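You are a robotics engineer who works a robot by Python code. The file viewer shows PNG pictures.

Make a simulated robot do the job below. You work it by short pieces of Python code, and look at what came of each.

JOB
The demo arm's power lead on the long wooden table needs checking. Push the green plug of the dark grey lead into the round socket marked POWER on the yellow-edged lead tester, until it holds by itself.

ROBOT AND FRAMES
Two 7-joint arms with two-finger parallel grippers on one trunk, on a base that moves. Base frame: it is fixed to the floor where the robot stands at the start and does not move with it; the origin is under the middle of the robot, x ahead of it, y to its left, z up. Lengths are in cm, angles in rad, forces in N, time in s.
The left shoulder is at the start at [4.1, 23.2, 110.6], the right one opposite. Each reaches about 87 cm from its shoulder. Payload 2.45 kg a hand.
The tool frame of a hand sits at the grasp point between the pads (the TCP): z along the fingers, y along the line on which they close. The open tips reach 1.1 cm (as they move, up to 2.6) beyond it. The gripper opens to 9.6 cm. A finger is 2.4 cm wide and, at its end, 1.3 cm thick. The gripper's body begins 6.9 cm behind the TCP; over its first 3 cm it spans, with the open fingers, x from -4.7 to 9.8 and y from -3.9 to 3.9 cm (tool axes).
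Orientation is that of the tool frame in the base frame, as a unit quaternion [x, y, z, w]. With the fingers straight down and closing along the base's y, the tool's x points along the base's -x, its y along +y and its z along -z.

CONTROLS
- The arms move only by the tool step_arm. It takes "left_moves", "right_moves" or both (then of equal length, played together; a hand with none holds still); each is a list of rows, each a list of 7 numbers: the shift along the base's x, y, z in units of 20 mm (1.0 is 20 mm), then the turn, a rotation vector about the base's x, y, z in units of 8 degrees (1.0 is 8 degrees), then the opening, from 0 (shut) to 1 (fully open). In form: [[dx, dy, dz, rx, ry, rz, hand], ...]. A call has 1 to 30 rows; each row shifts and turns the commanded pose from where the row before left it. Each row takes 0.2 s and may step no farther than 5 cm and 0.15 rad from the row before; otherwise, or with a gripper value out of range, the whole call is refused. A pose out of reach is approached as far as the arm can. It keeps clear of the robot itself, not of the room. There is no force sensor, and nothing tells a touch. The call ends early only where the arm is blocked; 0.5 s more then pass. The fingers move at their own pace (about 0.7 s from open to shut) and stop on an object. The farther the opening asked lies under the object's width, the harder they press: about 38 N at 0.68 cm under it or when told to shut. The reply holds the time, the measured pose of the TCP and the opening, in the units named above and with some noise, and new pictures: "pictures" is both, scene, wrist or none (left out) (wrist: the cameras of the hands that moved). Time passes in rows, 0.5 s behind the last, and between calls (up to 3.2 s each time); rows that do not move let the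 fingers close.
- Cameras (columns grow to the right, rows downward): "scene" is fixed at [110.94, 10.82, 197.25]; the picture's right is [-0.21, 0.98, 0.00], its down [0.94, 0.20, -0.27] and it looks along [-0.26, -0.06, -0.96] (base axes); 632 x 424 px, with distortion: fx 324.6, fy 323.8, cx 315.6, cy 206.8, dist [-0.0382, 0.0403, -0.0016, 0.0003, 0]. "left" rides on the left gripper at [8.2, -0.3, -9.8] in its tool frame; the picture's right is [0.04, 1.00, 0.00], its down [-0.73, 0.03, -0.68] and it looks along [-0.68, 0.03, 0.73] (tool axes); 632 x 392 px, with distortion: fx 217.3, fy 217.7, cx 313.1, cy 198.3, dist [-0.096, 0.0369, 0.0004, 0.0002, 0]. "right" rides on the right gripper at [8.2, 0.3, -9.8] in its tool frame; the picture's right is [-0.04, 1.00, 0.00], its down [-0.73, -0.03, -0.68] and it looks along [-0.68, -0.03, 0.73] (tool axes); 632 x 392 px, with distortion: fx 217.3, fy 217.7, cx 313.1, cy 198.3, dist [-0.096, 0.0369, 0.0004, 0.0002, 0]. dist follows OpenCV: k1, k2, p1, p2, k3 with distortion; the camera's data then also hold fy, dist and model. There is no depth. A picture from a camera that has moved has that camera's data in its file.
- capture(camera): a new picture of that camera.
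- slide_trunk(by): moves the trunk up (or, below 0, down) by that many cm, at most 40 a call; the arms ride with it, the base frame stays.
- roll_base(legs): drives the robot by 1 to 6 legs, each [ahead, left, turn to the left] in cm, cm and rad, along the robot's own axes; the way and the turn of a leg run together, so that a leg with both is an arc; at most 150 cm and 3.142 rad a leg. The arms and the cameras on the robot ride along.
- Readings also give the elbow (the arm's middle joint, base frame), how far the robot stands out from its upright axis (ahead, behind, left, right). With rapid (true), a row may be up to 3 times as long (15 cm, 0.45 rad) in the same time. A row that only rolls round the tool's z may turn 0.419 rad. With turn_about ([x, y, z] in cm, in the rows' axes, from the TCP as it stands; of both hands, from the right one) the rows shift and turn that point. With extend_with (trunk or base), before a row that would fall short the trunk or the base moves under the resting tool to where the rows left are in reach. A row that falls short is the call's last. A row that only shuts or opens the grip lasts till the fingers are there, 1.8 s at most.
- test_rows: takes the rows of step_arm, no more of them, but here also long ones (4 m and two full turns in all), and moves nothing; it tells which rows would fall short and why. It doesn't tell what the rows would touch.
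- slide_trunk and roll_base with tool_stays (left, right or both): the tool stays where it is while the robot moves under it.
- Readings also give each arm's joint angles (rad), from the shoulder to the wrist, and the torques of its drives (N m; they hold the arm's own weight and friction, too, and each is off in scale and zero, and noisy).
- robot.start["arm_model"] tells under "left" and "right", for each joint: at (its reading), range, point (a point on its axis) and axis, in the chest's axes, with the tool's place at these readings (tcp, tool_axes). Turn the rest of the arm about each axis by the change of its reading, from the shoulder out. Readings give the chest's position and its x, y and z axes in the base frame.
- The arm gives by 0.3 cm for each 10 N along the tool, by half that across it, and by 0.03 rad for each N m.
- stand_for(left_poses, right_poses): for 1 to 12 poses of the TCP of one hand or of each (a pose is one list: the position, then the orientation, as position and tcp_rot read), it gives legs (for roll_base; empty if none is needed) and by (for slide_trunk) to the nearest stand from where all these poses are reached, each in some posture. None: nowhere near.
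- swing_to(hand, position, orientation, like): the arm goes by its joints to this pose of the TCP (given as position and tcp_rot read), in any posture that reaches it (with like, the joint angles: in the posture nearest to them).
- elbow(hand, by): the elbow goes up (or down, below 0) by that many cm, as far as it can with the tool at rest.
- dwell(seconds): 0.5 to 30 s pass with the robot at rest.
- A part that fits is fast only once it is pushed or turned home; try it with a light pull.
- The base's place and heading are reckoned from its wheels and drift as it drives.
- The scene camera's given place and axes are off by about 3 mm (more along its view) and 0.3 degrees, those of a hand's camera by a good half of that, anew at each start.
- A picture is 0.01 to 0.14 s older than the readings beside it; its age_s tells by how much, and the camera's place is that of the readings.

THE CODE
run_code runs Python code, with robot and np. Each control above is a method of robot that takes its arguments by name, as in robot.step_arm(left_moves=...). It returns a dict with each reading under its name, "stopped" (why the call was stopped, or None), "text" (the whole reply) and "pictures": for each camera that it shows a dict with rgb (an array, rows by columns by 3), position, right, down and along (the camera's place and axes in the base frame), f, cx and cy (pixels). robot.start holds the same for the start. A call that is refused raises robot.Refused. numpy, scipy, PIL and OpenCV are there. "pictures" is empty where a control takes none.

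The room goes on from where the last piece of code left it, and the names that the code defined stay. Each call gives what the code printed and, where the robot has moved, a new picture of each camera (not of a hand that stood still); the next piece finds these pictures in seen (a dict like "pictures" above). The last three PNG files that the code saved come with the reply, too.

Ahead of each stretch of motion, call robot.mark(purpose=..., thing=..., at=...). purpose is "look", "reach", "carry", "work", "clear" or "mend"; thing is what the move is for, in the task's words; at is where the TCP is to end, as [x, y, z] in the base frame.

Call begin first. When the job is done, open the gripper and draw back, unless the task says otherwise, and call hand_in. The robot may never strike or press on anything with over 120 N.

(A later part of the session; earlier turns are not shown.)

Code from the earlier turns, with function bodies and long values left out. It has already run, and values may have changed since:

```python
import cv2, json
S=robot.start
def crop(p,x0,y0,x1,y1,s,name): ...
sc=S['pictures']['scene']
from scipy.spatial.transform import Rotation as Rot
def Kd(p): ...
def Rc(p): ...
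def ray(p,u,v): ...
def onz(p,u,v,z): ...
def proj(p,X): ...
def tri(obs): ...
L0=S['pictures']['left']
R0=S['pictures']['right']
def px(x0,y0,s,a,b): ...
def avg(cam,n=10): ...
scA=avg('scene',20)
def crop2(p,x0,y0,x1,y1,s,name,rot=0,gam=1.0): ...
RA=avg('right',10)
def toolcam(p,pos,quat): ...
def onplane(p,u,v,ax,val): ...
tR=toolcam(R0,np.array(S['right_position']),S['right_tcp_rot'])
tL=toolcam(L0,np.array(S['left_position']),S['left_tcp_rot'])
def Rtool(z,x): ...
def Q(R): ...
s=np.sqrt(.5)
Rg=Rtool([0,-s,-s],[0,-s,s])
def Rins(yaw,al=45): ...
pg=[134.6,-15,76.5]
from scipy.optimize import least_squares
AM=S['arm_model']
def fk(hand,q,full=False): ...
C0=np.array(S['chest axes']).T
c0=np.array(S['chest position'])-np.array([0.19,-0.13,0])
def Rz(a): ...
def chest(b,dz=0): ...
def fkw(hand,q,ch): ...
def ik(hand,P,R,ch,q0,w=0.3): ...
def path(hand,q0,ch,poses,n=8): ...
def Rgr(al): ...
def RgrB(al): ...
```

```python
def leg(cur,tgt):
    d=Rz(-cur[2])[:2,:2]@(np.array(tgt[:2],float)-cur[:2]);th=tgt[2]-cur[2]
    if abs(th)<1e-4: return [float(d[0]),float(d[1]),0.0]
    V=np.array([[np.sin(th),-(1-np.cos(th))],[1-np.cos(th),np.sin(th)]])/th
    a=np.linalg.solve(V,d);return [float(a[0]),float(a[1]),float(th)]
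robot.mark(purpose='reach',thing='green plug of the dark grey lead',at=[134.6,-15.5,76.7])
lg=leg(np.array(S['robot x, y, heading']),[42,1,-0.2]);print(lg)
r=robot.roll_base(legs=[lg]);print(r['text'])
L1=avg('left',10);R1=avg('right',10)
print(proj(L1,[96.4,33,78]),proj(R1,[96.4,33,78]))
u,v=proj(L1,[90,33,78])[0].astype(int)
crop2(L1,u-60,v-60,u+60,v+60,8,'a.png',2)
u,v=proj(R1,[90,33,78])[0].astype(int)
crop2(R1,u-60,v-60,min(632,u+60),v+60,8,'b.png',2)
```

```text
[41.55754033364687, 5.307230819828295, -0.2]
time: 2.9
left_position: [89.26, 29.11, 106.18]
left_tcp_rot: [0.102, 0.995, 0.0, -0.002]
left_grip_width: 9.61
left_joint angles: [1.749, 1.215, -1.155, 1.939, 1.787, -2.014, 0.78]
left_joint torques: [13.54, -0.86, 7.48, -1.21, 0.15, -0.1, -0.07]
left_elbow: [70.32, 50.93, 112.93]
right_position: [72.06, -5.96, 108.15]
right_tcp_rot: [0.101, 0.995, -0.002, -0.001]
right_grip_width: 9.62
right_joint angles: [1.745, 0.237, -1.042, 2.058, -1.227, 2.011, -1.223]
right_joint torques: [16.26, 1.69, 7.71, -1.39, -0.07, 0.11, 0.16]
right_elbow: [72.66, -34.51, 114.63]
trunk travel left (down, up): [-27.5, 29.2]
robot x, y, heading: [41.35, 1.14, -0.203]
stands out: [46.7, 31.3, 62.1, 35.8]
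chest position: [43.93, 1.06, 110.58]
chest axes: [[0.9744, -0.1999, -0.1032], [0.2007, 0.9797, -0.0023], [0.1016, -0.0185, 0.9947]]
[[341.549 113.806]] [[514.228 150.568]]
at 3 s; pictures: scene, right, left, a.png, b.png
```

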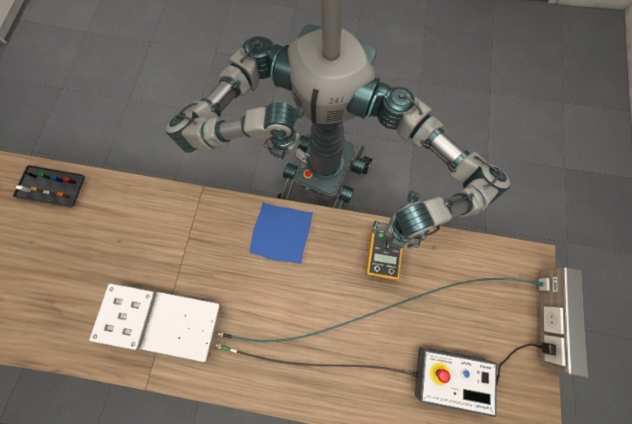

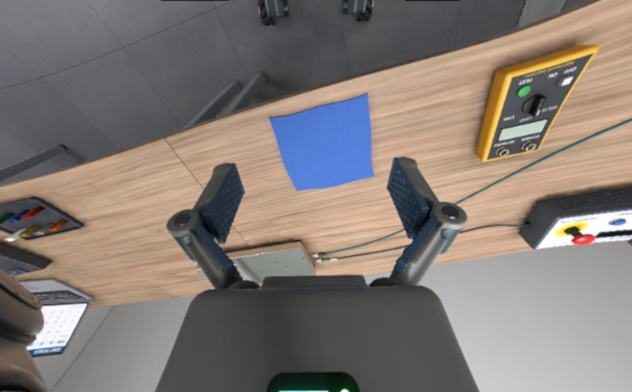

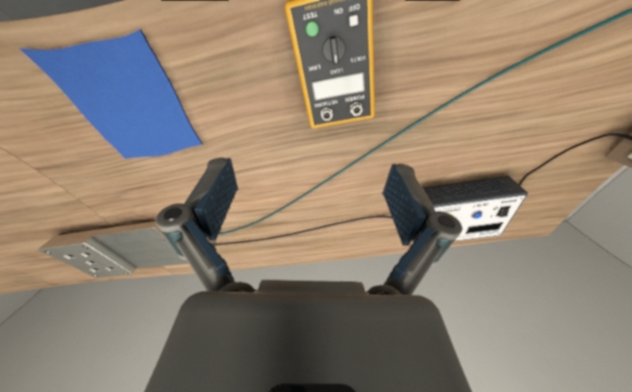

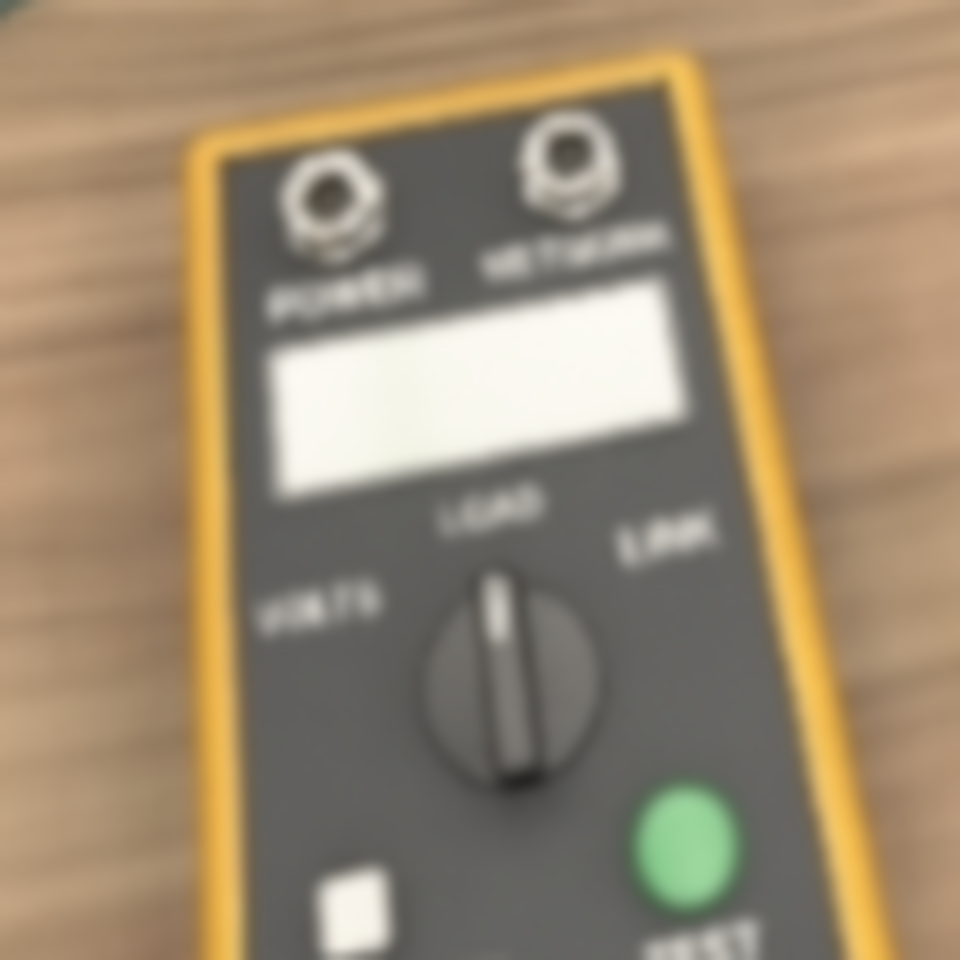

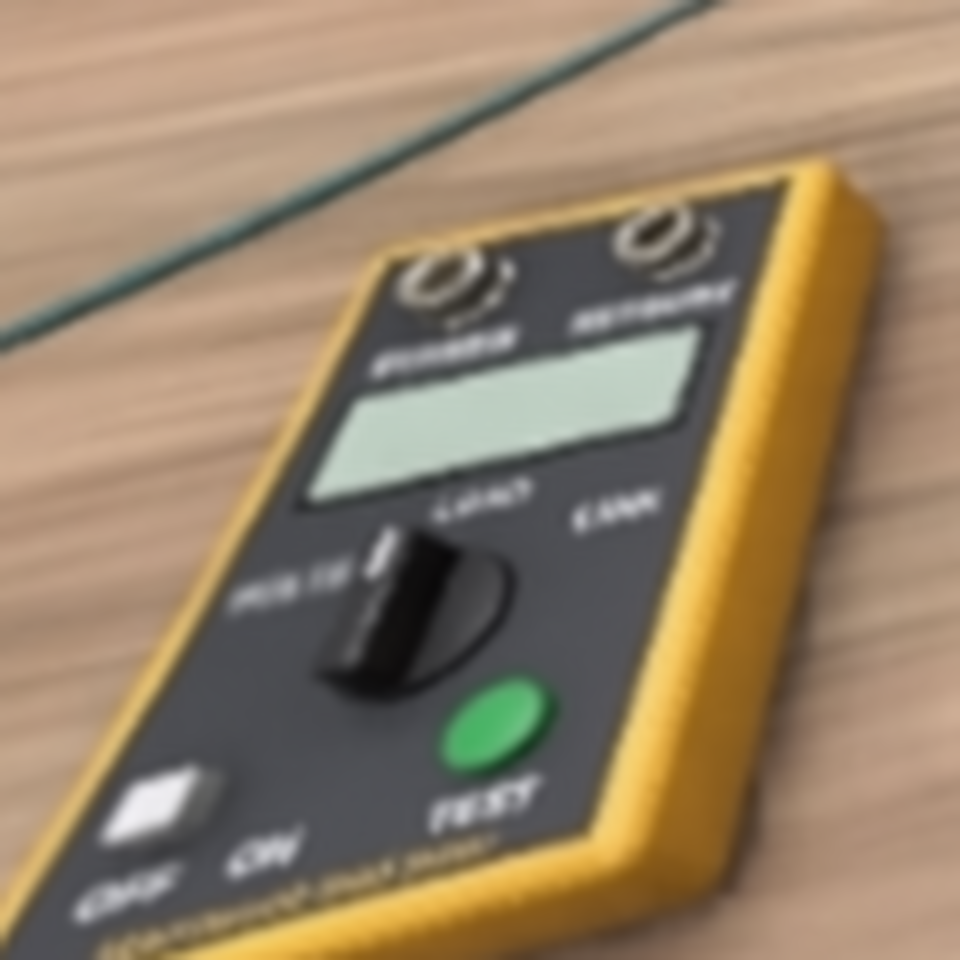

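```python
uL,vL=proj(L1,[90,33,78])[0].astype(int);uR,vR=proj(R1,[90,33,78])[0].astype(int)
def pxr(x0,y0,s,a,b,W,H): return px(x0,y0,s,W-1-a,H-1-b)
for nm,l,rr,s_ in [('POWER',(329,197),(441,277),(463,597)),('NET',(567,155),(653,231),(333,573)),('disp1',(268,352),(357,402),(503,534)),('disp2',(665,279),(703,325),(304,502)),('disp3',(688,415),(676,416),(314,436)),('disp4',(278,498),(305,503),(511,466))]:
    o=[(L1,*pxr(uL-60,vL-60,8,*l,960,960)),(R1,*pxr(uR-60,vR-60,8,*rr,960,960))]
    print(nm,tri(o),tri(o+[(sc,*px(340,205,9,*s_))]))
lg=leg(np.array(r['robot x, y, heading']),[60,-1,-0.75]);print(lg)
r=robot.roll_base(legs=[lg]);print(r['text'])
```

```text
POWER (array([95.84 , 35.576, 78.499]), [0.04882534700734562, 0.048825347007360756]) (array([96.172, 35.744, 78.068]), [0.16219499819322017, 0.22997040500671473, 0.21681524376014738])
NET (array([95.96 , 30.367, 78.597]), [0.02097264556359267, 0.020972645563612946]) (array([96.293, 30.462, 78.18 ]), [0.1728029414416499, 0.2319473093758925, 0.24141371828989394])
disp1 (array([93.141, 37.137, 77.419]), [0.035407129271422845, 0.035407129271441726]) (array([93.291, 37.182, 77.214]), [0.054208521222411335, 0.1505643788580696, 0.16353189295185322])
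disp2 (array([93.176, 28.667, 77.863]), [0.06786498352482438, 0.0678649835248142]) (array([93.55 , 28.846, 77.356]), [0.27377109063606087, 0.2401602738100384, 0.27173760579595746])
disp3 (array([90.504, 28.601, 77.789]), [0.02264608971406099, 0.022646089714087495]) (array([90.812, 28.779, 77.343]), [0.28757742309424184, 0.14467418942609667, 0.2601729966564562])
disp4 (array([90.298, 36.953, 77.548]), [0.03837393608178296, 0.03837393608179454]) (array([90.466, 37.043, 77.296]), [0.1414673719879232, 0.10931887570039509, 0.16144560998352186])
[17.774826536583205, 6.736282140135801, -0.5469999999999999]
time: 5.4
left_position: [115.59, -1.61, 106.17]
left_tcp_rot: [0.364, 0.932, -0.001, -0.001]
left_grip_width: 9.61
left_joint angles: [1.749, 1.215, -1.155, 1.939, 1.787, -2.014, 0.78]
left_joint torques: [13.19, -0.59, 7.41, -1.2, 0.09, 0.08, -0.08]
left_elbow: [110.57, 26.78, 112.88]
right_position: [82.75, -22.85, 108.22]
right_tcp_rot: [0.364, 0.931, -0.001, -0.001]
right_grip_width: 9.62
right_joint angles: [1.745, 0.236, -1.042, 2.058, -1.227, 2.011, -1.223]
right_joint torques: [16.55, 1.52, 7.9, -1.32, -0.1, 0.09, 0.13]
right_elbow: [68.57, -47.71, 114.51]
trunk travel left (down, up): [-27.5, 29.2]
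robot x, y, heading: [60.23, -1.4, -0.749]
stands out: [46.6, 29.9, 62.1, 35.7]
chest position: [62.31, -2.51, 110.61]
chest axes: [[0.7318, -0.6738, -0.1023], [0.6772, 0.7358, -0.0024], [0.0768, -0.0675, 0.9948]]
at 5 s; pictures: scene, right, left
```

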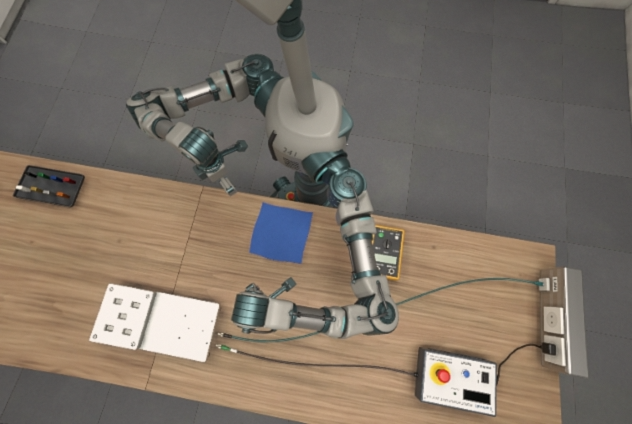

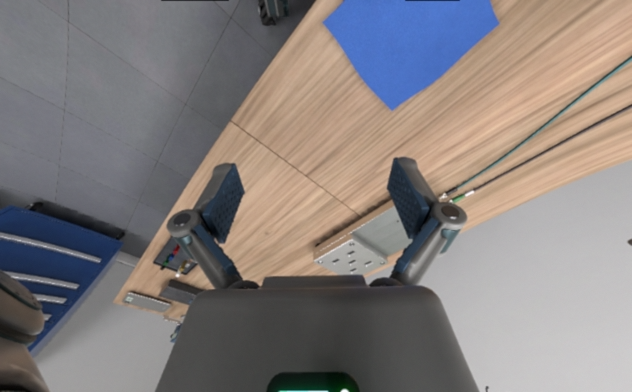

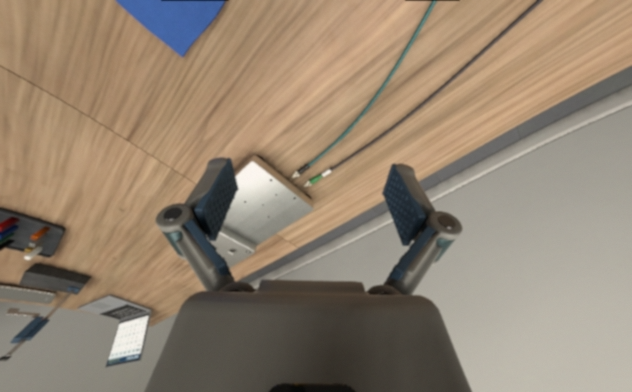

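```python
ps=[robot.capture(camera='left') for i in range(6)]
print(ps[0]['text'])
print(np.array([p['pictures']['left']['position'] for p in ps]), np.array([p['pictures']['left']['along'] for p in ps]))
L2=avg('left',10);R2=avg('right',10);sc2=avg('scene',10)
crop2(L2,280,150,350,210,14,'a.png')
crop2(R2,430,170,500,220,14,'b.png')
print('wall',onz(L2,500,150,0),onz(L2,600,105,0))
def rows(P0,R0_,P1,R1_,g,n=None,g0=None,vmax=4.0,wmax=0.135,ease=True):
    P0=np.array(P0,float);P1=np.array(P1,float)
    rv=Rot.from_matrix(R1_@R0_.T).as_rotvec();d=P1-P0
    if n is None: n=max(1,int(np.ceil(max(np.linalg.norm(d)/vmax,np.linalg.norm(rv)/wmax))))
    out=[]
    for k in range(n):
        gg=g if g0 is None else g0+(g-g0)*(k+1)/n
        out.append([*(d/n/2),*(rv/n/np.radians(8)),gg])
    return [[float(x) for x in o] for o in out]
def pose(r,h='left'): return np.array(r[h+'_position'],float),Rot.from_quat(r[h+'_tcp_rot']).as_matrix()
P,R=pose(r)
rw=rows(P,R,[134.6,-14.5,85],Rgr(50),0.34,g0=1.0)
rw2=rows([134.6,-14.5,85],Rgr(50),[134.6,-15.5,76.7],Rgr(50),0.34)
print(len(rw));print(robot.test_rows(left_moves=rw+rw2)['text'])
```

```text
taken
[[109.38   3.7  115.94]
 [109.38   3.7  115.94]
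 [109.38   3.7  115.94]
 [109.38   3.7  115.94]
 [109.38   3.7  115.94]
 [109.38   3.7  115.94]] [[ 0.515 -0.439 -0.736]
 [ 0.515 -0.439 -0.736]
 [ 0.515 -0.439 -0.736]
 [ 0.515 -0.439 -0.736]
 [ 0.515 -0.439 -0.736]
 [ 0.515 -0.439 -0.736]]
wall [234.962  51.106  -0.   ] [237.683  95.031   0.   ]
18
every row is in reach
at 5 s; pictures: scene, a.png, b.png
```

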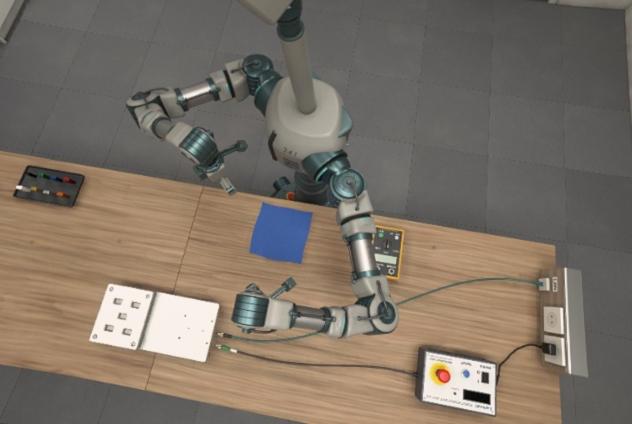

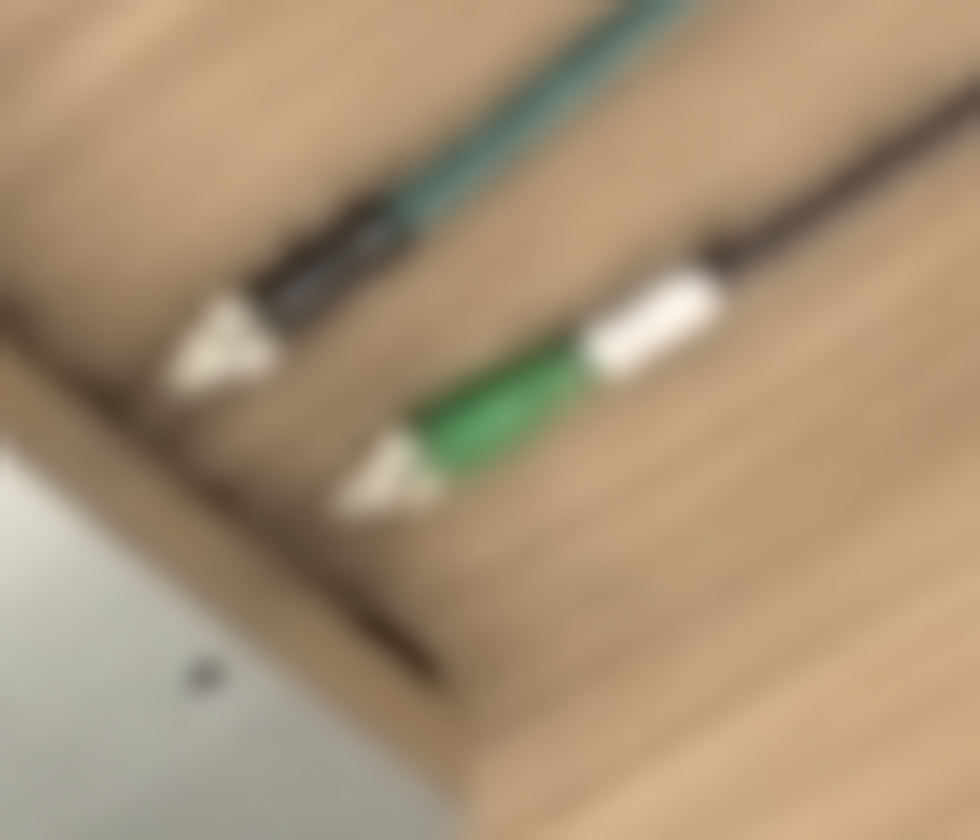

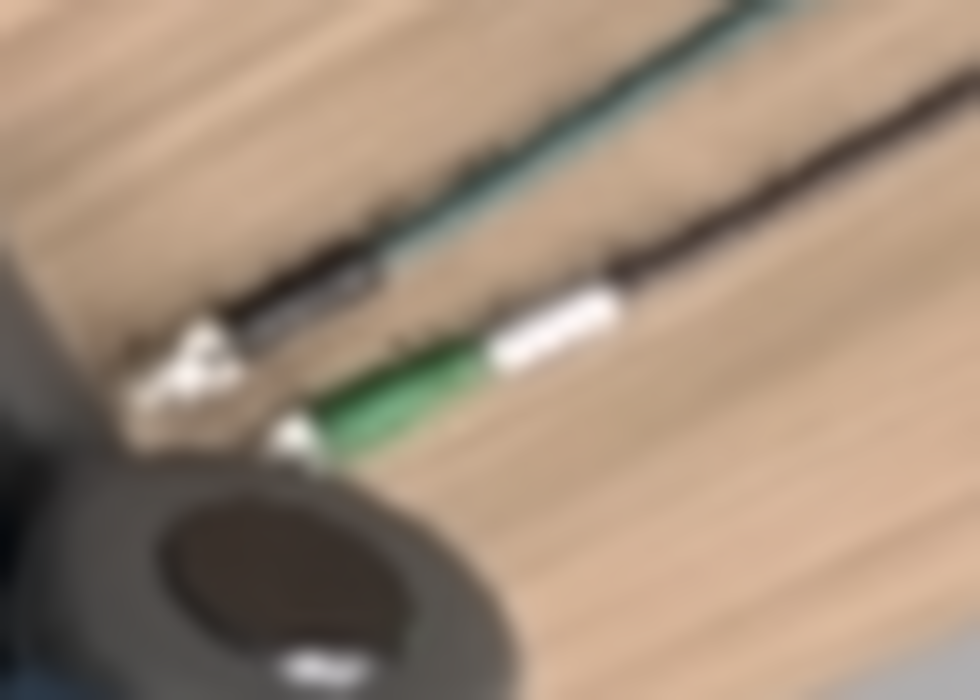

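```python
for nm,l,rr,s_ in [('g0',(425,457),(320,437),(290,462)),('g1',(588,360),(490,360),(490,526)),('lab1',(716,283),(615,297),(638,563)),('btip',(168,388),(132,405),(215,170)),('b0',(262,322),(232,335),(340,197)),('b1',(400,213),(378,262),(530,237))]:
    a=(L2,*px(280,150,14,*l));b=(R2,*px(430,170,14,*rr));c=(scA,*px(208,326,22,*s_))
    print(nm,tri([a,b]),tri([a,c]),onz(*a,74.5))
print('tip',onz(L2,*px(280,150,14,335,513),74.5))
```

```text
g0 (array([133.684, -18.062,  74.718]), [0.014092540416432967, 0.01409254041646102]) (array([134.883, -18.944,  72.841]), [0.14614781254263454, 0.14614781254267686]) [133.825 -18.192  74.5  ]
g1 (array([133.927, -14.672,  74.749]), [0.05952051518088156, 0.05952051518085089]) (array([135.225, -15.51 ,  72.556]), [0.0906633357246171, 0.0906633357246249]) [134.027 -14.727  74.5  ]
lab1 (array([134.211, -12.189,  74.561]), [0.10540338225621884, 0.10540338225622388]) (array([135.315, -12.892,  72.554]), [0.033781947313332034, 0.0337819473133277]) [134.164 -12.117  74.5  ]
btip (array([129.775, -20.456,  74.802]), [0.07930219610202069, 0.0793021961020215]) (array([130.793, -21.404,  72.838]), [0.1609558283269791, 0.16095582832695632]) [129.865 -20.553  74.5  ]
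b0 (array([129.828, -18.315,  74.558]), [0.04728880509353962, 0.04728880509353039]) (array([130.823, -19.254,  72.74 ]), [0.09639989704408161, 0.09639989704407054]) [129.892 -18.393  74.5  ]
b1 (array([129.838, -15.32 ,  74.536]), [0.1425182687990531, 0.14251826879907317]) (array([130.828, -16.093,  72.397]), [0.080032897587783, 0.08003289758776834]) [129.751 -15.202  74.5  ]
tip [133.748 -20.222  74.5  ]
at 5 s; pictures: none, as the robot has not moved
```

```python
def smooth_rows(P0,R0_,P1,R1_,g,g0=None,n=None,vmax=4.2,wmax=0.14):
    P0=np.array(P0,float);P1=np.array(P1,float)
    rv=Rot.from_matrix(R1_@R0_.T).as_rotvec();d=P1-P0
    need=max(np.linalg.norm(d)/vmax,np.linalg.norm(rv)/wmax)
    if n is None: n=int(np.ceil(need))+(2 if need>2 else 1)
    w=np.ones(n)
    if n>=5: w[0]=w[-1]=.35;w[1]=w[-2]=.8
    elif n>=3: w[0]=w[-1]=.6
    w/=w.sum();c=np.cumsum(w)
    return [[float(x) for x in [*(d*w[k]/2),*(rv*w[k]/np.radians(8)),g if g0 is None else g0+(g-g0)*c[k]]] for k in range(n)]
Rg=Rz(np.radians(-2.5))@Rgr(50)
P,R=pose(r)
cmdP=np.array([134.0,-14.0,85.0]);cmdR=Rg
rw=smooth_rows(P,R,cmdP,cmdR,0.34,g0=1.0);print(len(rw))
robot.mark(purpose='reach',thing='green plug of the dark grey lead',at=[133.9,-15.3,76.7])
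r=robot.step_arm(left_moves=rw,pictures='none');print(r['text'])
L3=avg('left',10);R3=avg('right',6);sc3=avg('scene',6)
crop2(L3,200,100,430,330,4.5,'a.png')
crop2(sc3,180,260,360,400,6,'b.png')
```

```text
19
time: 10.8
left_position: [133.77, -14.17, 85.16]
left_tcp_rot: [-0.627, 0.654, -0.29, -0.308]
left_grip_width: 3.25
left_joint angles: [1.251, 1.096, -1.283, 1.225, 2.185, -0.874, 2.046]
left_joint torques: [18.14, 5.87, 8.35, 1.59, 0.69, 0.53, 0.0]
left_elbow: [111.17, 23.2, 103.77]
right_position: [82.76, -22.87, 108.21]
right_tcp_rot: [0.364, 0.931, -0.001, -0.001]
right_grip_width: 9.62
right_joint angles: [1.745, 0.237, -1.042, 2.059, -1.227, 2.009, -1.222]
right_joint torques: [16.22, 1.8, 8.33, -0.91, -0.13, 0.07, 0.15]
right_elbow: [68.52, -47.93, 114.9]
left joints allow a turn about the tool's z of: [5.061, -1.047]
trunk travel left (down, up): [-27.5, 29.2]
robot x, y, heading: [60.23, -1.4, -0.749]
stands out: [67.0, 29.9, 60.1, 35.8]
chest position: [62.36, -2.53, 110.65]
chest axes: [[0.7318, -0.6738, -0.1024], [0.6772, 0.7358, -0.0026], [0.0771, -0.0674, 0.9947]]
at 11 s; pictures: scene, left, a.png, b.png
```

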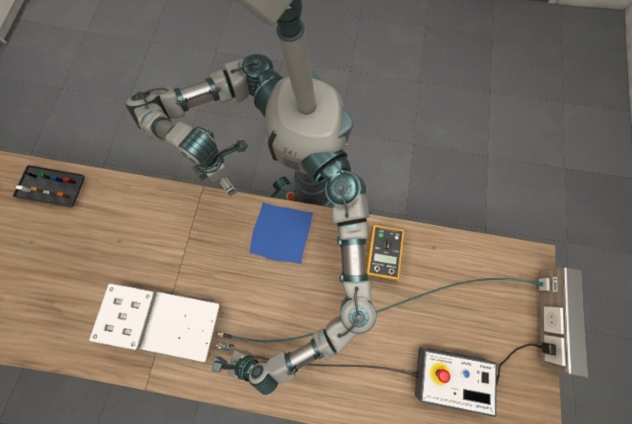

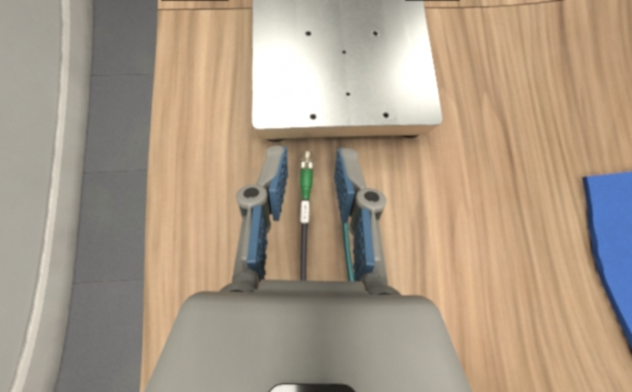

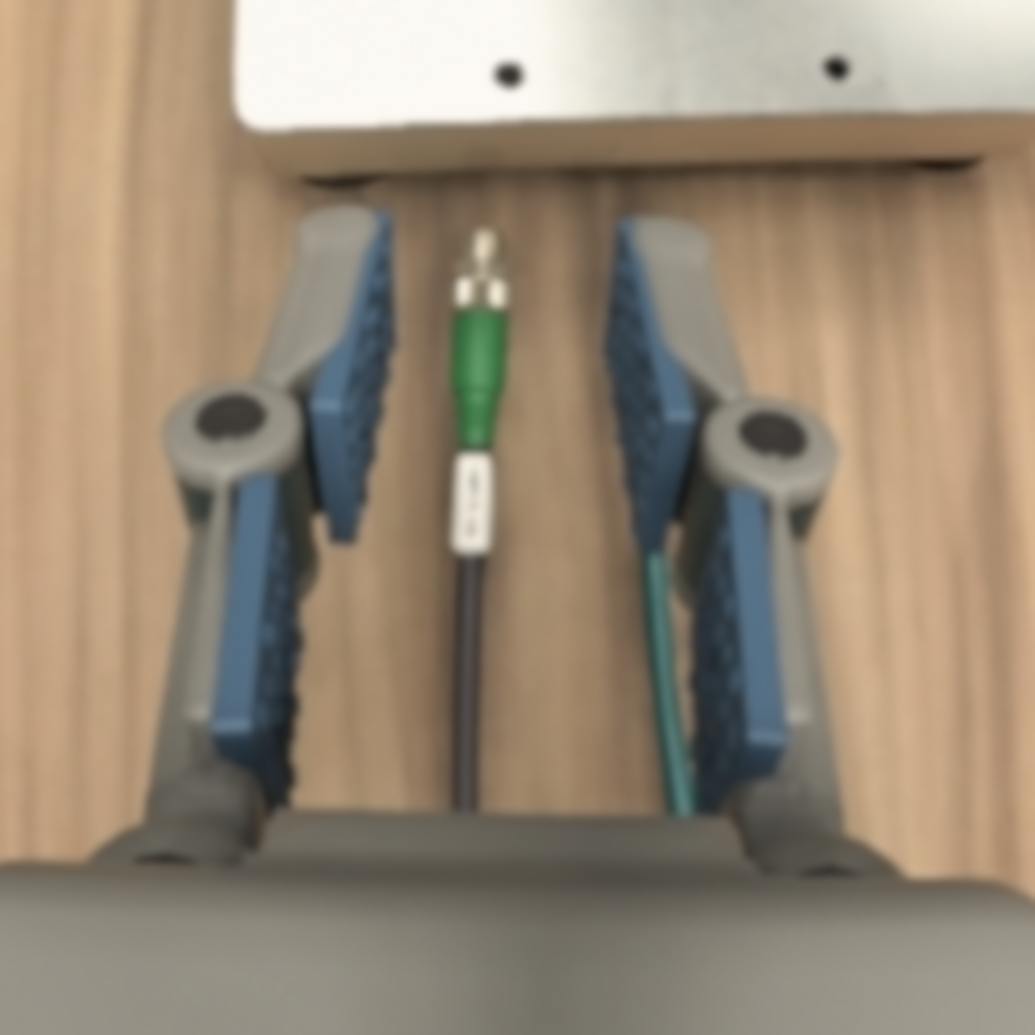

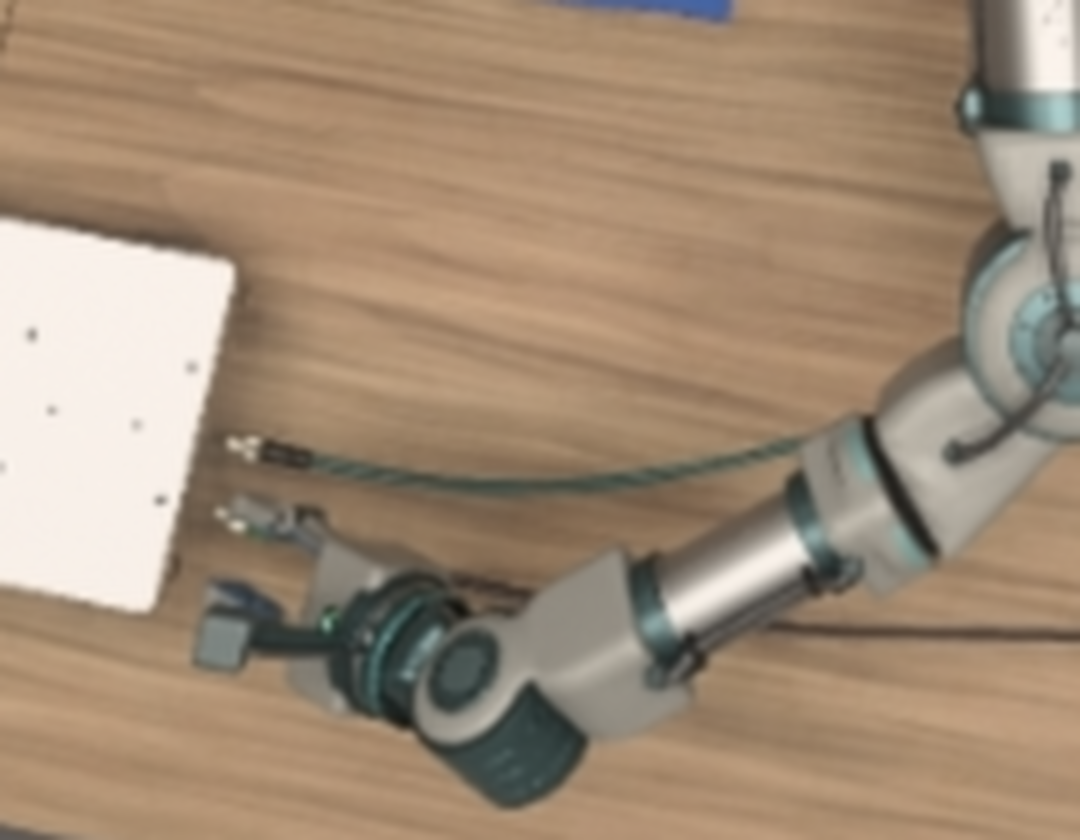

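```python
crop2(L3,285,140,330,230,12,'a.png')
u,v=proj(R3,[133.9,-15,79])[0].astype(int);print(u,v)
crop2(R3,u-40,v-40,u+50,v+50,11,'b.png')
print(L3['position'],L3['along'])
tL3=toolcam(L3,*[np.array(r['left_position']),r['left_tcp_rot']]);print(tL3['position'])
```

```text
471 206
[134.14 -11.97  97.73] [-0.039 -0.124 -0.992]
[ 8.217 -0.183 -9.769]
at 11 s; pictures: a.png, b.png
```

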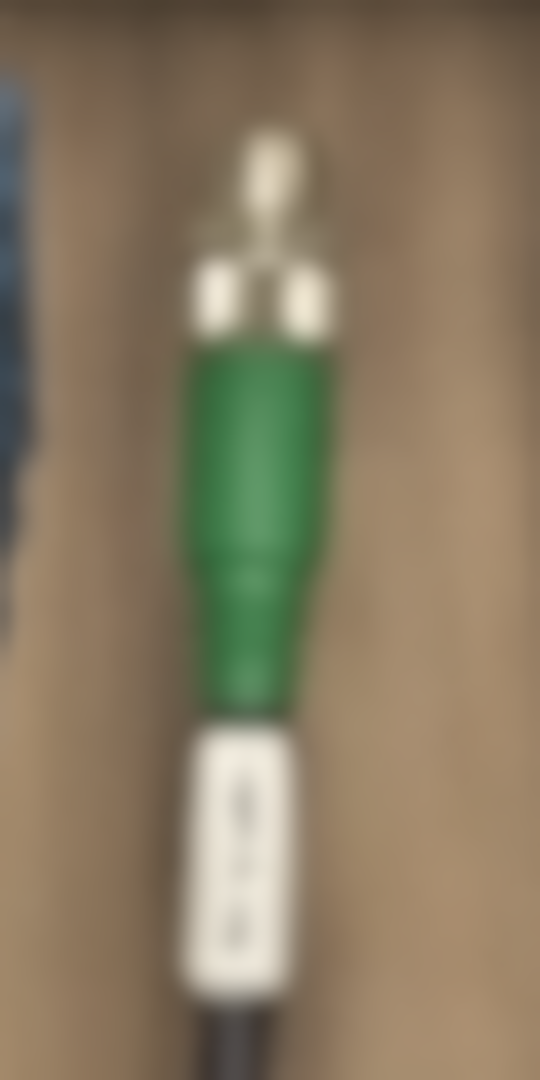

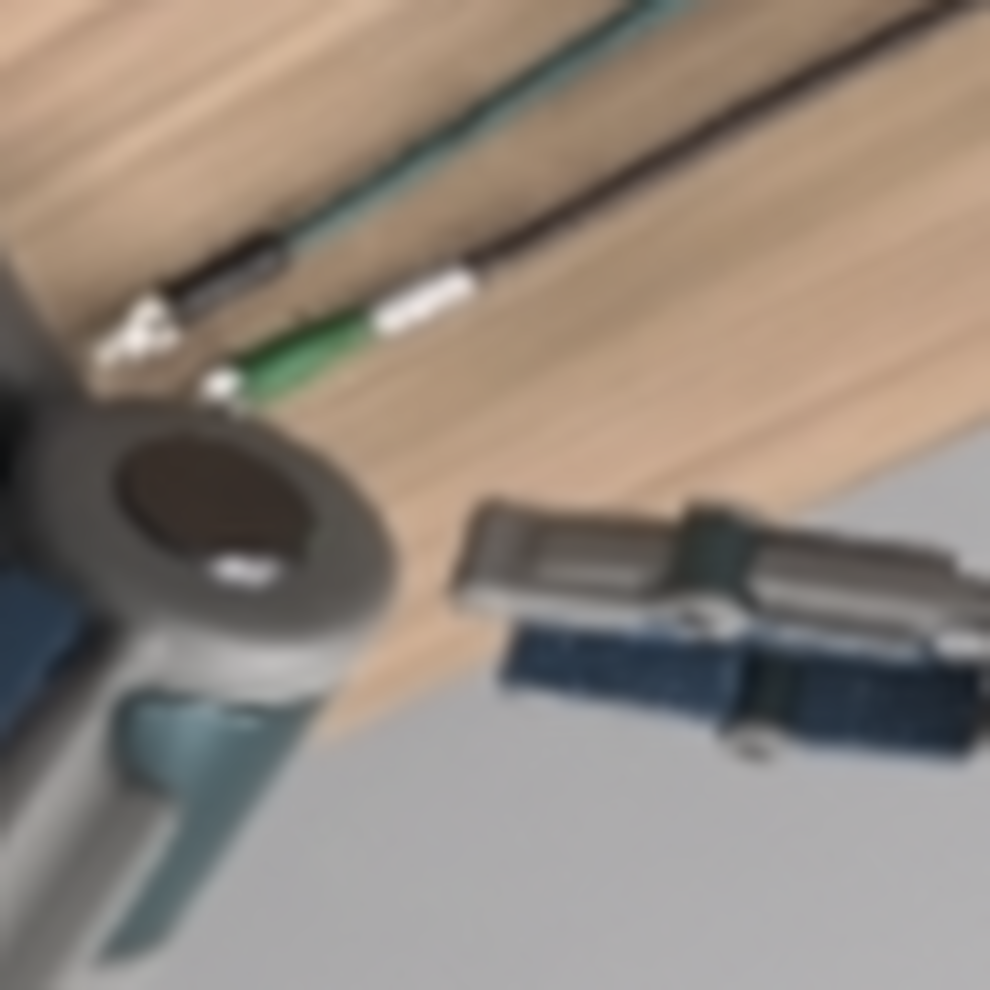

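```python
for nm,l3,l,rr in [('tip',(272,130),(335,513),None),('g0',(262,342),(425,457),(320,437)),('g1',(246,722),(588,360),(490,360)),('lab1',(236,998),(716,283),(615,297))]:
    c=(L3,*px(285,140,12,*l3));a=(L2,*px(280,150,14,*l))
    print(nm,tri([a,c]),onz(*c,74.6))
    if rr: b=(R2,*px(430,170,14,*rr));print('    ',tri([b,c]),tri([a,b,c]))
# plate holes
print('hole',tri([(L2,*px(280,150,14,205,675)),(L3,*px(200,100,4.5,508,74))]))
w=3.25/2
for a,b in [(390,213),(395,340),(357,540),(340,402)]: print(onplane(tL3,*px(200,100,4.5,a,b),1,-w))
for a,b in [(620,218),(606,350),(640,548),(668,415)]: print(onplane(tL3,*px(200,100,4.5,a,b),1,w))
# finger tips as seen by right camera
Pm,Rm=pose(r)
T=np.array([[1.2,-w,2.5],[-1.2,-w,2.5],[1.2,w,2.5],[-1.2,w,2.5],[1.2,w+1.3,2.5],[-1.2,w+1.3,2.5]])
print((proj(R3,Pm+T@Rm.T)-[u-40,v-40]+.5)*11)
```

```text
tip (array([133.781, -20.269,  74.441]), [0.011291577285179875, 0.011291577285182122]) [133.78  -20.223  74.6  ]
g0 (array([133.899, -18.265,  74.371]), [0.005595333068516608, 0.005595333068511234]) [133.9   -18.209  74.6  ]
     (array([133.886, -18.132,  74.583]), [0.0796383998463603, 0.07963839984634784]) (array([133.849, -18.144,  74.572]), [0.0620398001882698, 0.08804133530559378, 0.08586371125396394])
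g1 (array([134.088, -14.761,  74.405]), [0.008944677826956874, 0.008944677826984597]) [134.092 -14.73   74.6  ]
     (array([134.091, -14.713,  74.681]), [0.007033000531811176, 0.007033000531816449]) (array([134.055, -14.708,  74.63 ]), [0.09177260326823033, 0.06179176511629434, 0.04129728220716836])
lab1 (array([134.247, -12.239,  74.311]), [0.05795257928742511, 0.05795257928746772]) [134.215 -12.284  74.6  ]
     (array([134.214, -12.275,  74.655]), [0.008926992218060974, 0.008926992218066334]) (array([134.222, -12.224,  74.545]), [0.12683355641950644, 0.09052686764825983, 0.06178862713820485])
hole (array([133.26 , -22.737,  77.424]), [0.07690534616355005, 0.07690534616355592])
[ 1.19  -1.625  2.548]
[-0.976 -1.625  2.447]
[-0.326 -1.625 -2.258]
[ 1.904 -1.625 -2.421]
[1.303 1.625 2.44 ]
[-0.801  1.625  2.137]
[-0.158  1.625 -2.407]
[ 1.918  1.625 -2.478]
[[507.642 689.641]
 [533.757 598.705]
 [470.627 621.936]
 [497.871 528.784]
 [455.08  593.536]
 [482.801 499.478]]
at 11 s; pictures: none, as the robot has not moved
```

```python
Pm,Rm=pose(r)
print('y axis',Rm[:,1],'z',Rm[:,2],np.degrees(np.arctan2(Rm[1,1],-Rm[0,1])))
Rg=Rz(np.radians(-3.2))@Rgr(50)
tgt=np.array([134.02,-16.0,77.7])
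rw=smooth_rows(Pm,Rm,tgt,Rg,0.29,g0=0.34,n=5)
r=robot.step_arm(left_moves=rw,pictures='none');print(r['text'])
L4=avg('left',10);R4=avg('right',10)
crop2(L4,250,110,380,260,7,'a.png')
crop2(R4,430,170,510,230,13,'b.png')
print(L4['position'])
```

```text
y axis [-0.999  0.045  0.007] z [-0.039 -0.766 -0.642] 2.599871500269137
time: 12.1
left_position: [133.96, -15.89, 77.77]
left_tcp_rot: [-0.623, 0.659, -0.29, -0.305]
left_grip_width: 2.87
left_joint angles: [1.127, 0.963, -1.244, 1.056, 2.217, -0.833, 1.885]
left_joint torques: [19.0, 6.78, 7.36, 2.07, 0.7, 0.38, -0.01]
left_elbow: [111.03, 19.73, 100.4]
right_position: [82.77, -22.88, 108.21]
right_tcp_rot: [0.364, 0.931, -0.001, -0.001]
right_grip_width: 9.62
right_joint angles: [1.745, 0.237, -1.042, 2.059, -1.227, 2.009, -1.222]
right_joint torques: [15.82, 1.39, 7.52, -1.61, -0.06, 0.03, 0.24]
right_elbow: [68.52, -47.93, 114.9]
left joints allow a turn about the tool's z of: [4.887, -1.222]
trunk travel left (down, up): [-27.5, 29.2]
robot x, y, heading: [60.23, -1.4, -0.749]
stands out: [68.2, 29.9, 57.9, 35.8]
chest position: [62.2, -2.5, 110.62]
chest axes: [[0.7318, -0.6737, -0.1027], [0.6771, 0.7359, -0.0025], [0.0773, -0.0677, 0.9947]]
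[134.54 -13.65  90.27]
at 12 s; pictures: scene, left, a.png, b.png
```

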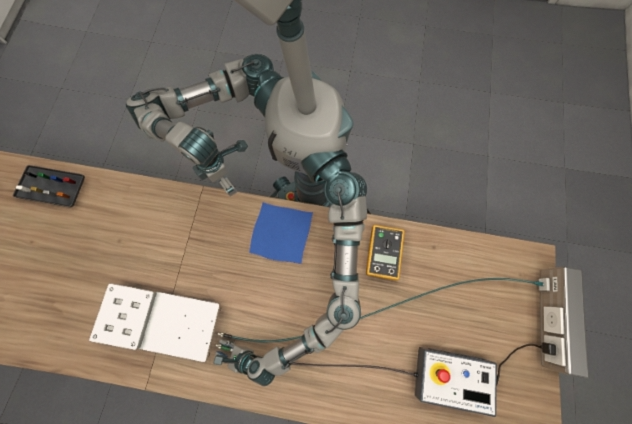

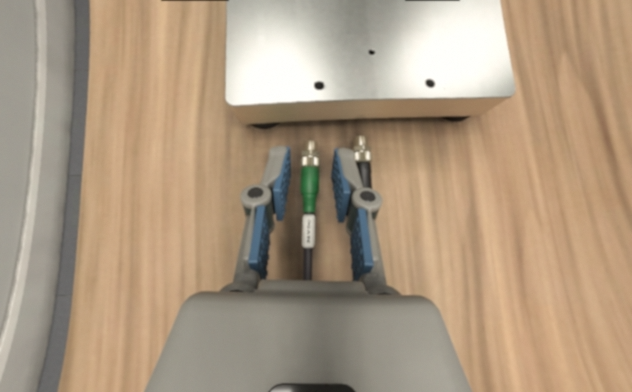

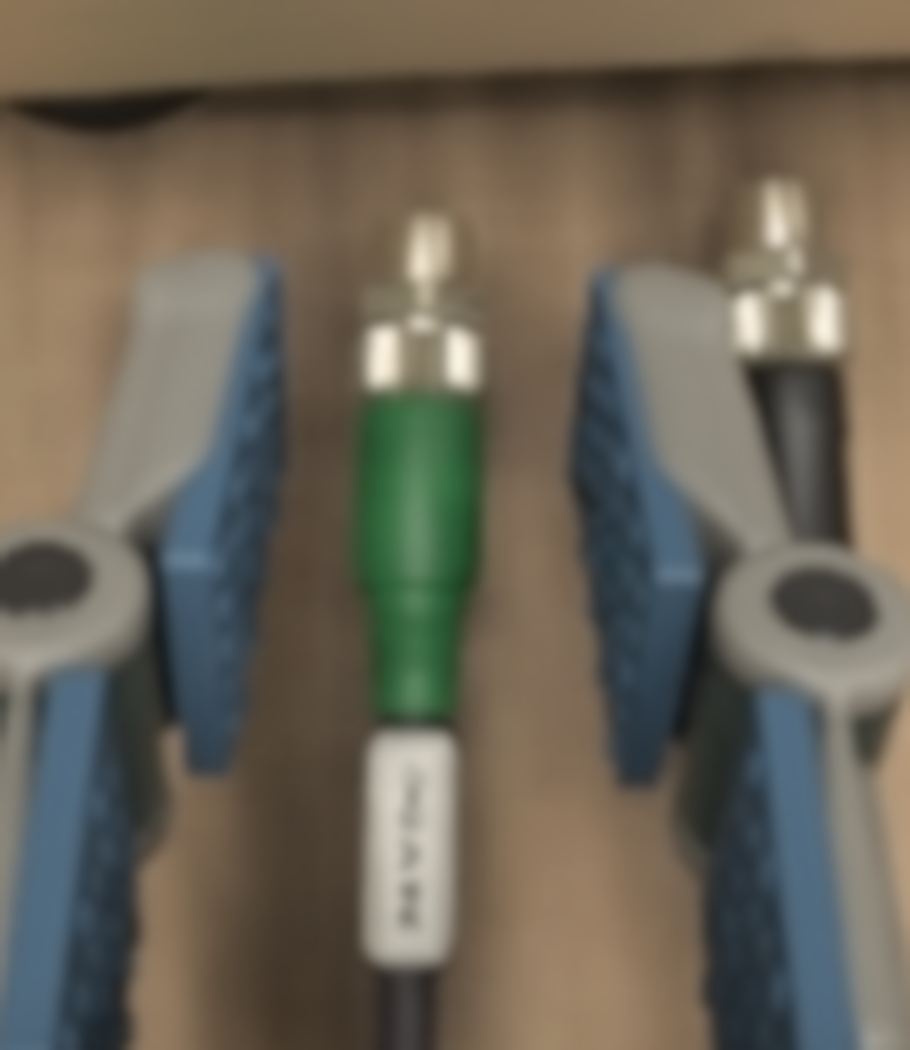

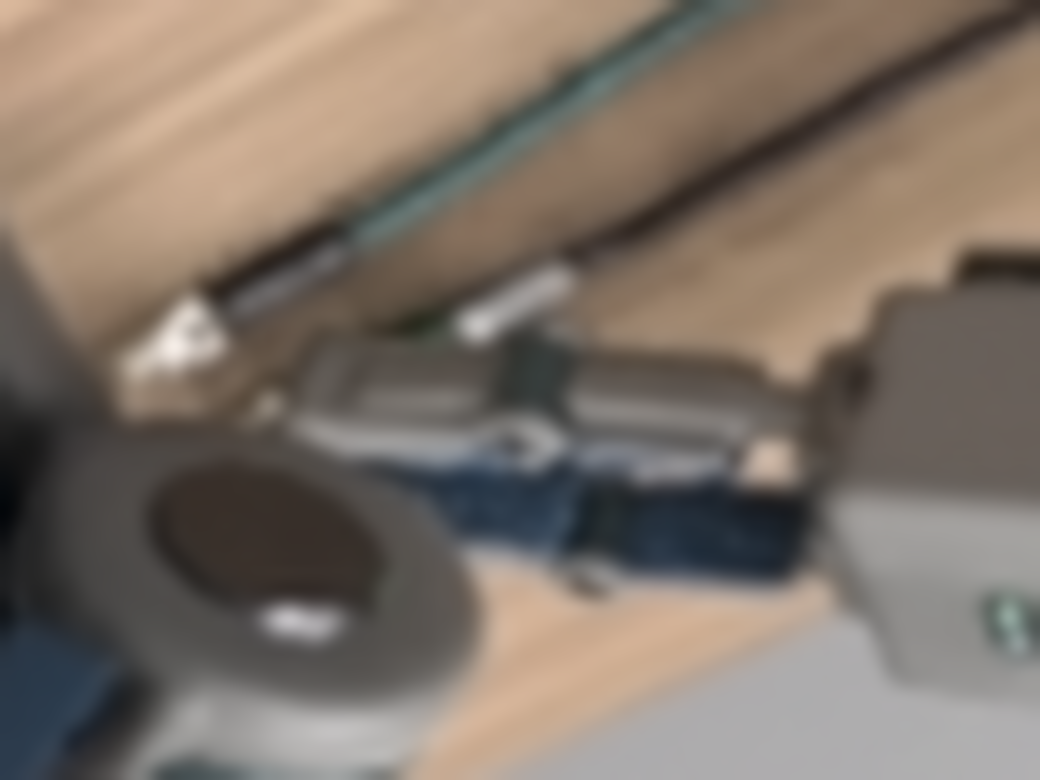

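```python
from scipy.ndimage import map_coordinates, gaussian_filter
def gray(p): return p['rgbf'].mean(2)
def hp(p,s1=0.8,s2=4):
    g=np.log(gray(p)+5);return gaussian_filter(g,s1)-gaussian_filter(g,s2)
def adj(p,d):
    q=dict(p);q['position']=np.array(p['position'])+d[:3];Rr=Rot.from_rotvec(d[3:6]).as_matrix()
    for k in ['right','down','along']: q[k]=Rr@np.array(p[k])
    return q
def samp(im,uv): return map_coordinates(im,[uv[:,1],uv[:,0]],order=1,mode='nearest')
# table points visible in both
uu,vv=np.meshgrid(np.r_[95:185:2,430:620:2],np.arange(130,280,2))
K,dd=Kd(L4);xn=cv2.undistortPointsIter(np.c_[uu.ravel(),vv.ravel()].astype(float)[:,None],K,dd,None,None,(3,50,1e-9))[:,0]
rr=np.c_[xn,np.ones(len(xn))]@Rc(L4).T
h4=hp(L4,1.2,6);h3=hp(L3,0.6,4);i4=samp(h4,np.c_[uu.ravel(),vv.ravel()])
def res(x):
    X=L4['position']+rr*((x[0]-L4['position'][2])/rr[:,2])[:,None]
    return np.r_[(samp(h3,proj(adj(L3,np.array([x[1],x[2],0,x[3],x[4],x[5]])),X))-i4)*10,x[1:3]*1,x[3:]*50]
for z0 in [73.6,74.0,74.4]:
    o=least_squares(res,[z0,0,0,0,0,0],x_scale=[1,1,1,.01,.01,.01],diff_step=None,loss='soft_l1',f_scale=.2);print(o.x,o.cost)
for nm,l3,l4 in [('tip',(272,130),(428,214)),('g0',(262,342),(422,392)),('g1',(246,722),(413,728)),('lab1',(236,998),(408,967))]:
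    print(nm,tri([(L3,*px(285,140,12,*l3)),(L4,*px(250,110,7,*l4))]),onz(L4,*px(250,110,7,*l4),74.6),tri([(L2,*px(280,150,14,*dict(tip=(335,513),g0=(425,457),g1=(588,360),lab1=(716,283))[nm])),(L4,*px(250,110,7,*l4))])[0])
Pm,Rm=pose(r);w=1.435
T=np.array([[1.2,w+1.3,2.52],[-1.2,w+1.3,2.52]])
print((proj(R4,Pm+T@Rm.T)-[430,170]+.5)*13)
tL4=toolcam(L4,Pm,r['left_tcp_rot']);print(tL4['position'])
for a,b in [(280,259),(287,470)]: print(onplane(tL4,*px(250,110,7,a,b),1,-w))
for a,b in [(593,268),(571,475)]: print(onplane(tL4,*px(250,110,7,a,b),1,w))
```

```text
[73.775  0.346  0.21   0.     0.001 -0.   ] 5.644639740018861
[73.775  0.346  0.21   0.     0.001 -0.   ] 5.644639740004977
[73.775  0.346  0.21   0.     0.001 -0.   ] 5.644639740432079
tip (array([133.789, -22.535,  68.217]), [0.11374811725218935, 0.1137481172522051]) [134.084 -19.988  74.6  ] [134.034 -20.356  74.022]
g0 (array([133.63 , -25.389,  48.016]), [0.011060467411916566, 0.01106046741191639]) [134.205 -18.007  74.6  ] [134.141 -18.304  74.015]
g1 (array([134.265, -14.3  ,  78.059]), [0.16653184542335947, 0.16653184542338212]) [134.4   -14.462  74.6  ] [134.282 -14.656  74.254]
lab1 (array([134.366, -12.252,  76.568]), [0.15693872432385494, 0.1569387243237736]) [134.52  -12.044  74.6  ] [134.429 -12.117  74.218]
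[[286.469 427.343]
 [319.379 331.314]]
[ 8.081 -0.483 -9.802]
[ 2.62  -1.435 -0.151]
[ 0.772 -1.435 -0.194]
[-0.062  1.435  4.621]
[-2.705  1.435  4.447]
at 12 s; pictures: none, as the robot has not moved
```

```python
d=np.array([0.09,0.0,-1.2])
rw=[[*(d*.6/2),0,0,0,0.29],[*(d*.4/2),0,0,0,0.29],[0,0,0,0,0,0,0.29],[0,0,0,0,0,0,0.0]]
rw=[[float(x) for x in a] for a in rw]
r=robot.step_arm(left_moves=rw,pictures='none');print(r['text'])
L5=avg('left',10);R5=avg('right',10)
crop2(L5,250,110,380,260,7,'a.png')
crop2(R5,430,170,510,230,13,'b.png')
print(L5['position'])
```

```text
time: 13.6
left_position: [134.0, -15.88, 76.62]
left_tcp_rot: [-0.623, 0.66, -0.289, -0.305]
left_grip_width: 1.4
left_joint angles: [1.108, 0.946, -1.232, 1.021, 2.225, -0.833, 1.855]
left_joint torques: [18.71, 6.14, 7.25, 2.15, 0.78, 0.25, -0.03]
left_elbow: [111.0, 19.57, 99.66]
right_position: [82.76, -22.87, 108.21]
right_tcp_rot: [0.364, 0.931, -0.001, -0.001]
right_grip_width: 9.62
right_joint angles: [1.745, 0.237, -1.042, 2.059, -1.227, 2.009, -1.222]
right_joint torques: [16.22, 1.92, 8.36, -1.34, -0.04, -0.05, 0.18]
right_elbow: [68.52, -47.93, 114.9]
left joints allow a turn about the tool's z of: [4.887, -1.222]
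trunk travel left (down, up): [-27.5, 29.2]
robot x, y, heading: [60.23, -1.4, -0.749]
stands out: [67.7, 29.9, 57.7, 35.8]
chest position: [62.19, -2.49, 110.62]
chest axes: [[0.7318, -0.6738, -0.1025], [0.6771, 0.7359, -0.0025], [0.0771, -0.0675, 0.9947]]
[134.43 -13.61  89.21]
at 14 s; pictures: scene, left, a.png, b.png
```

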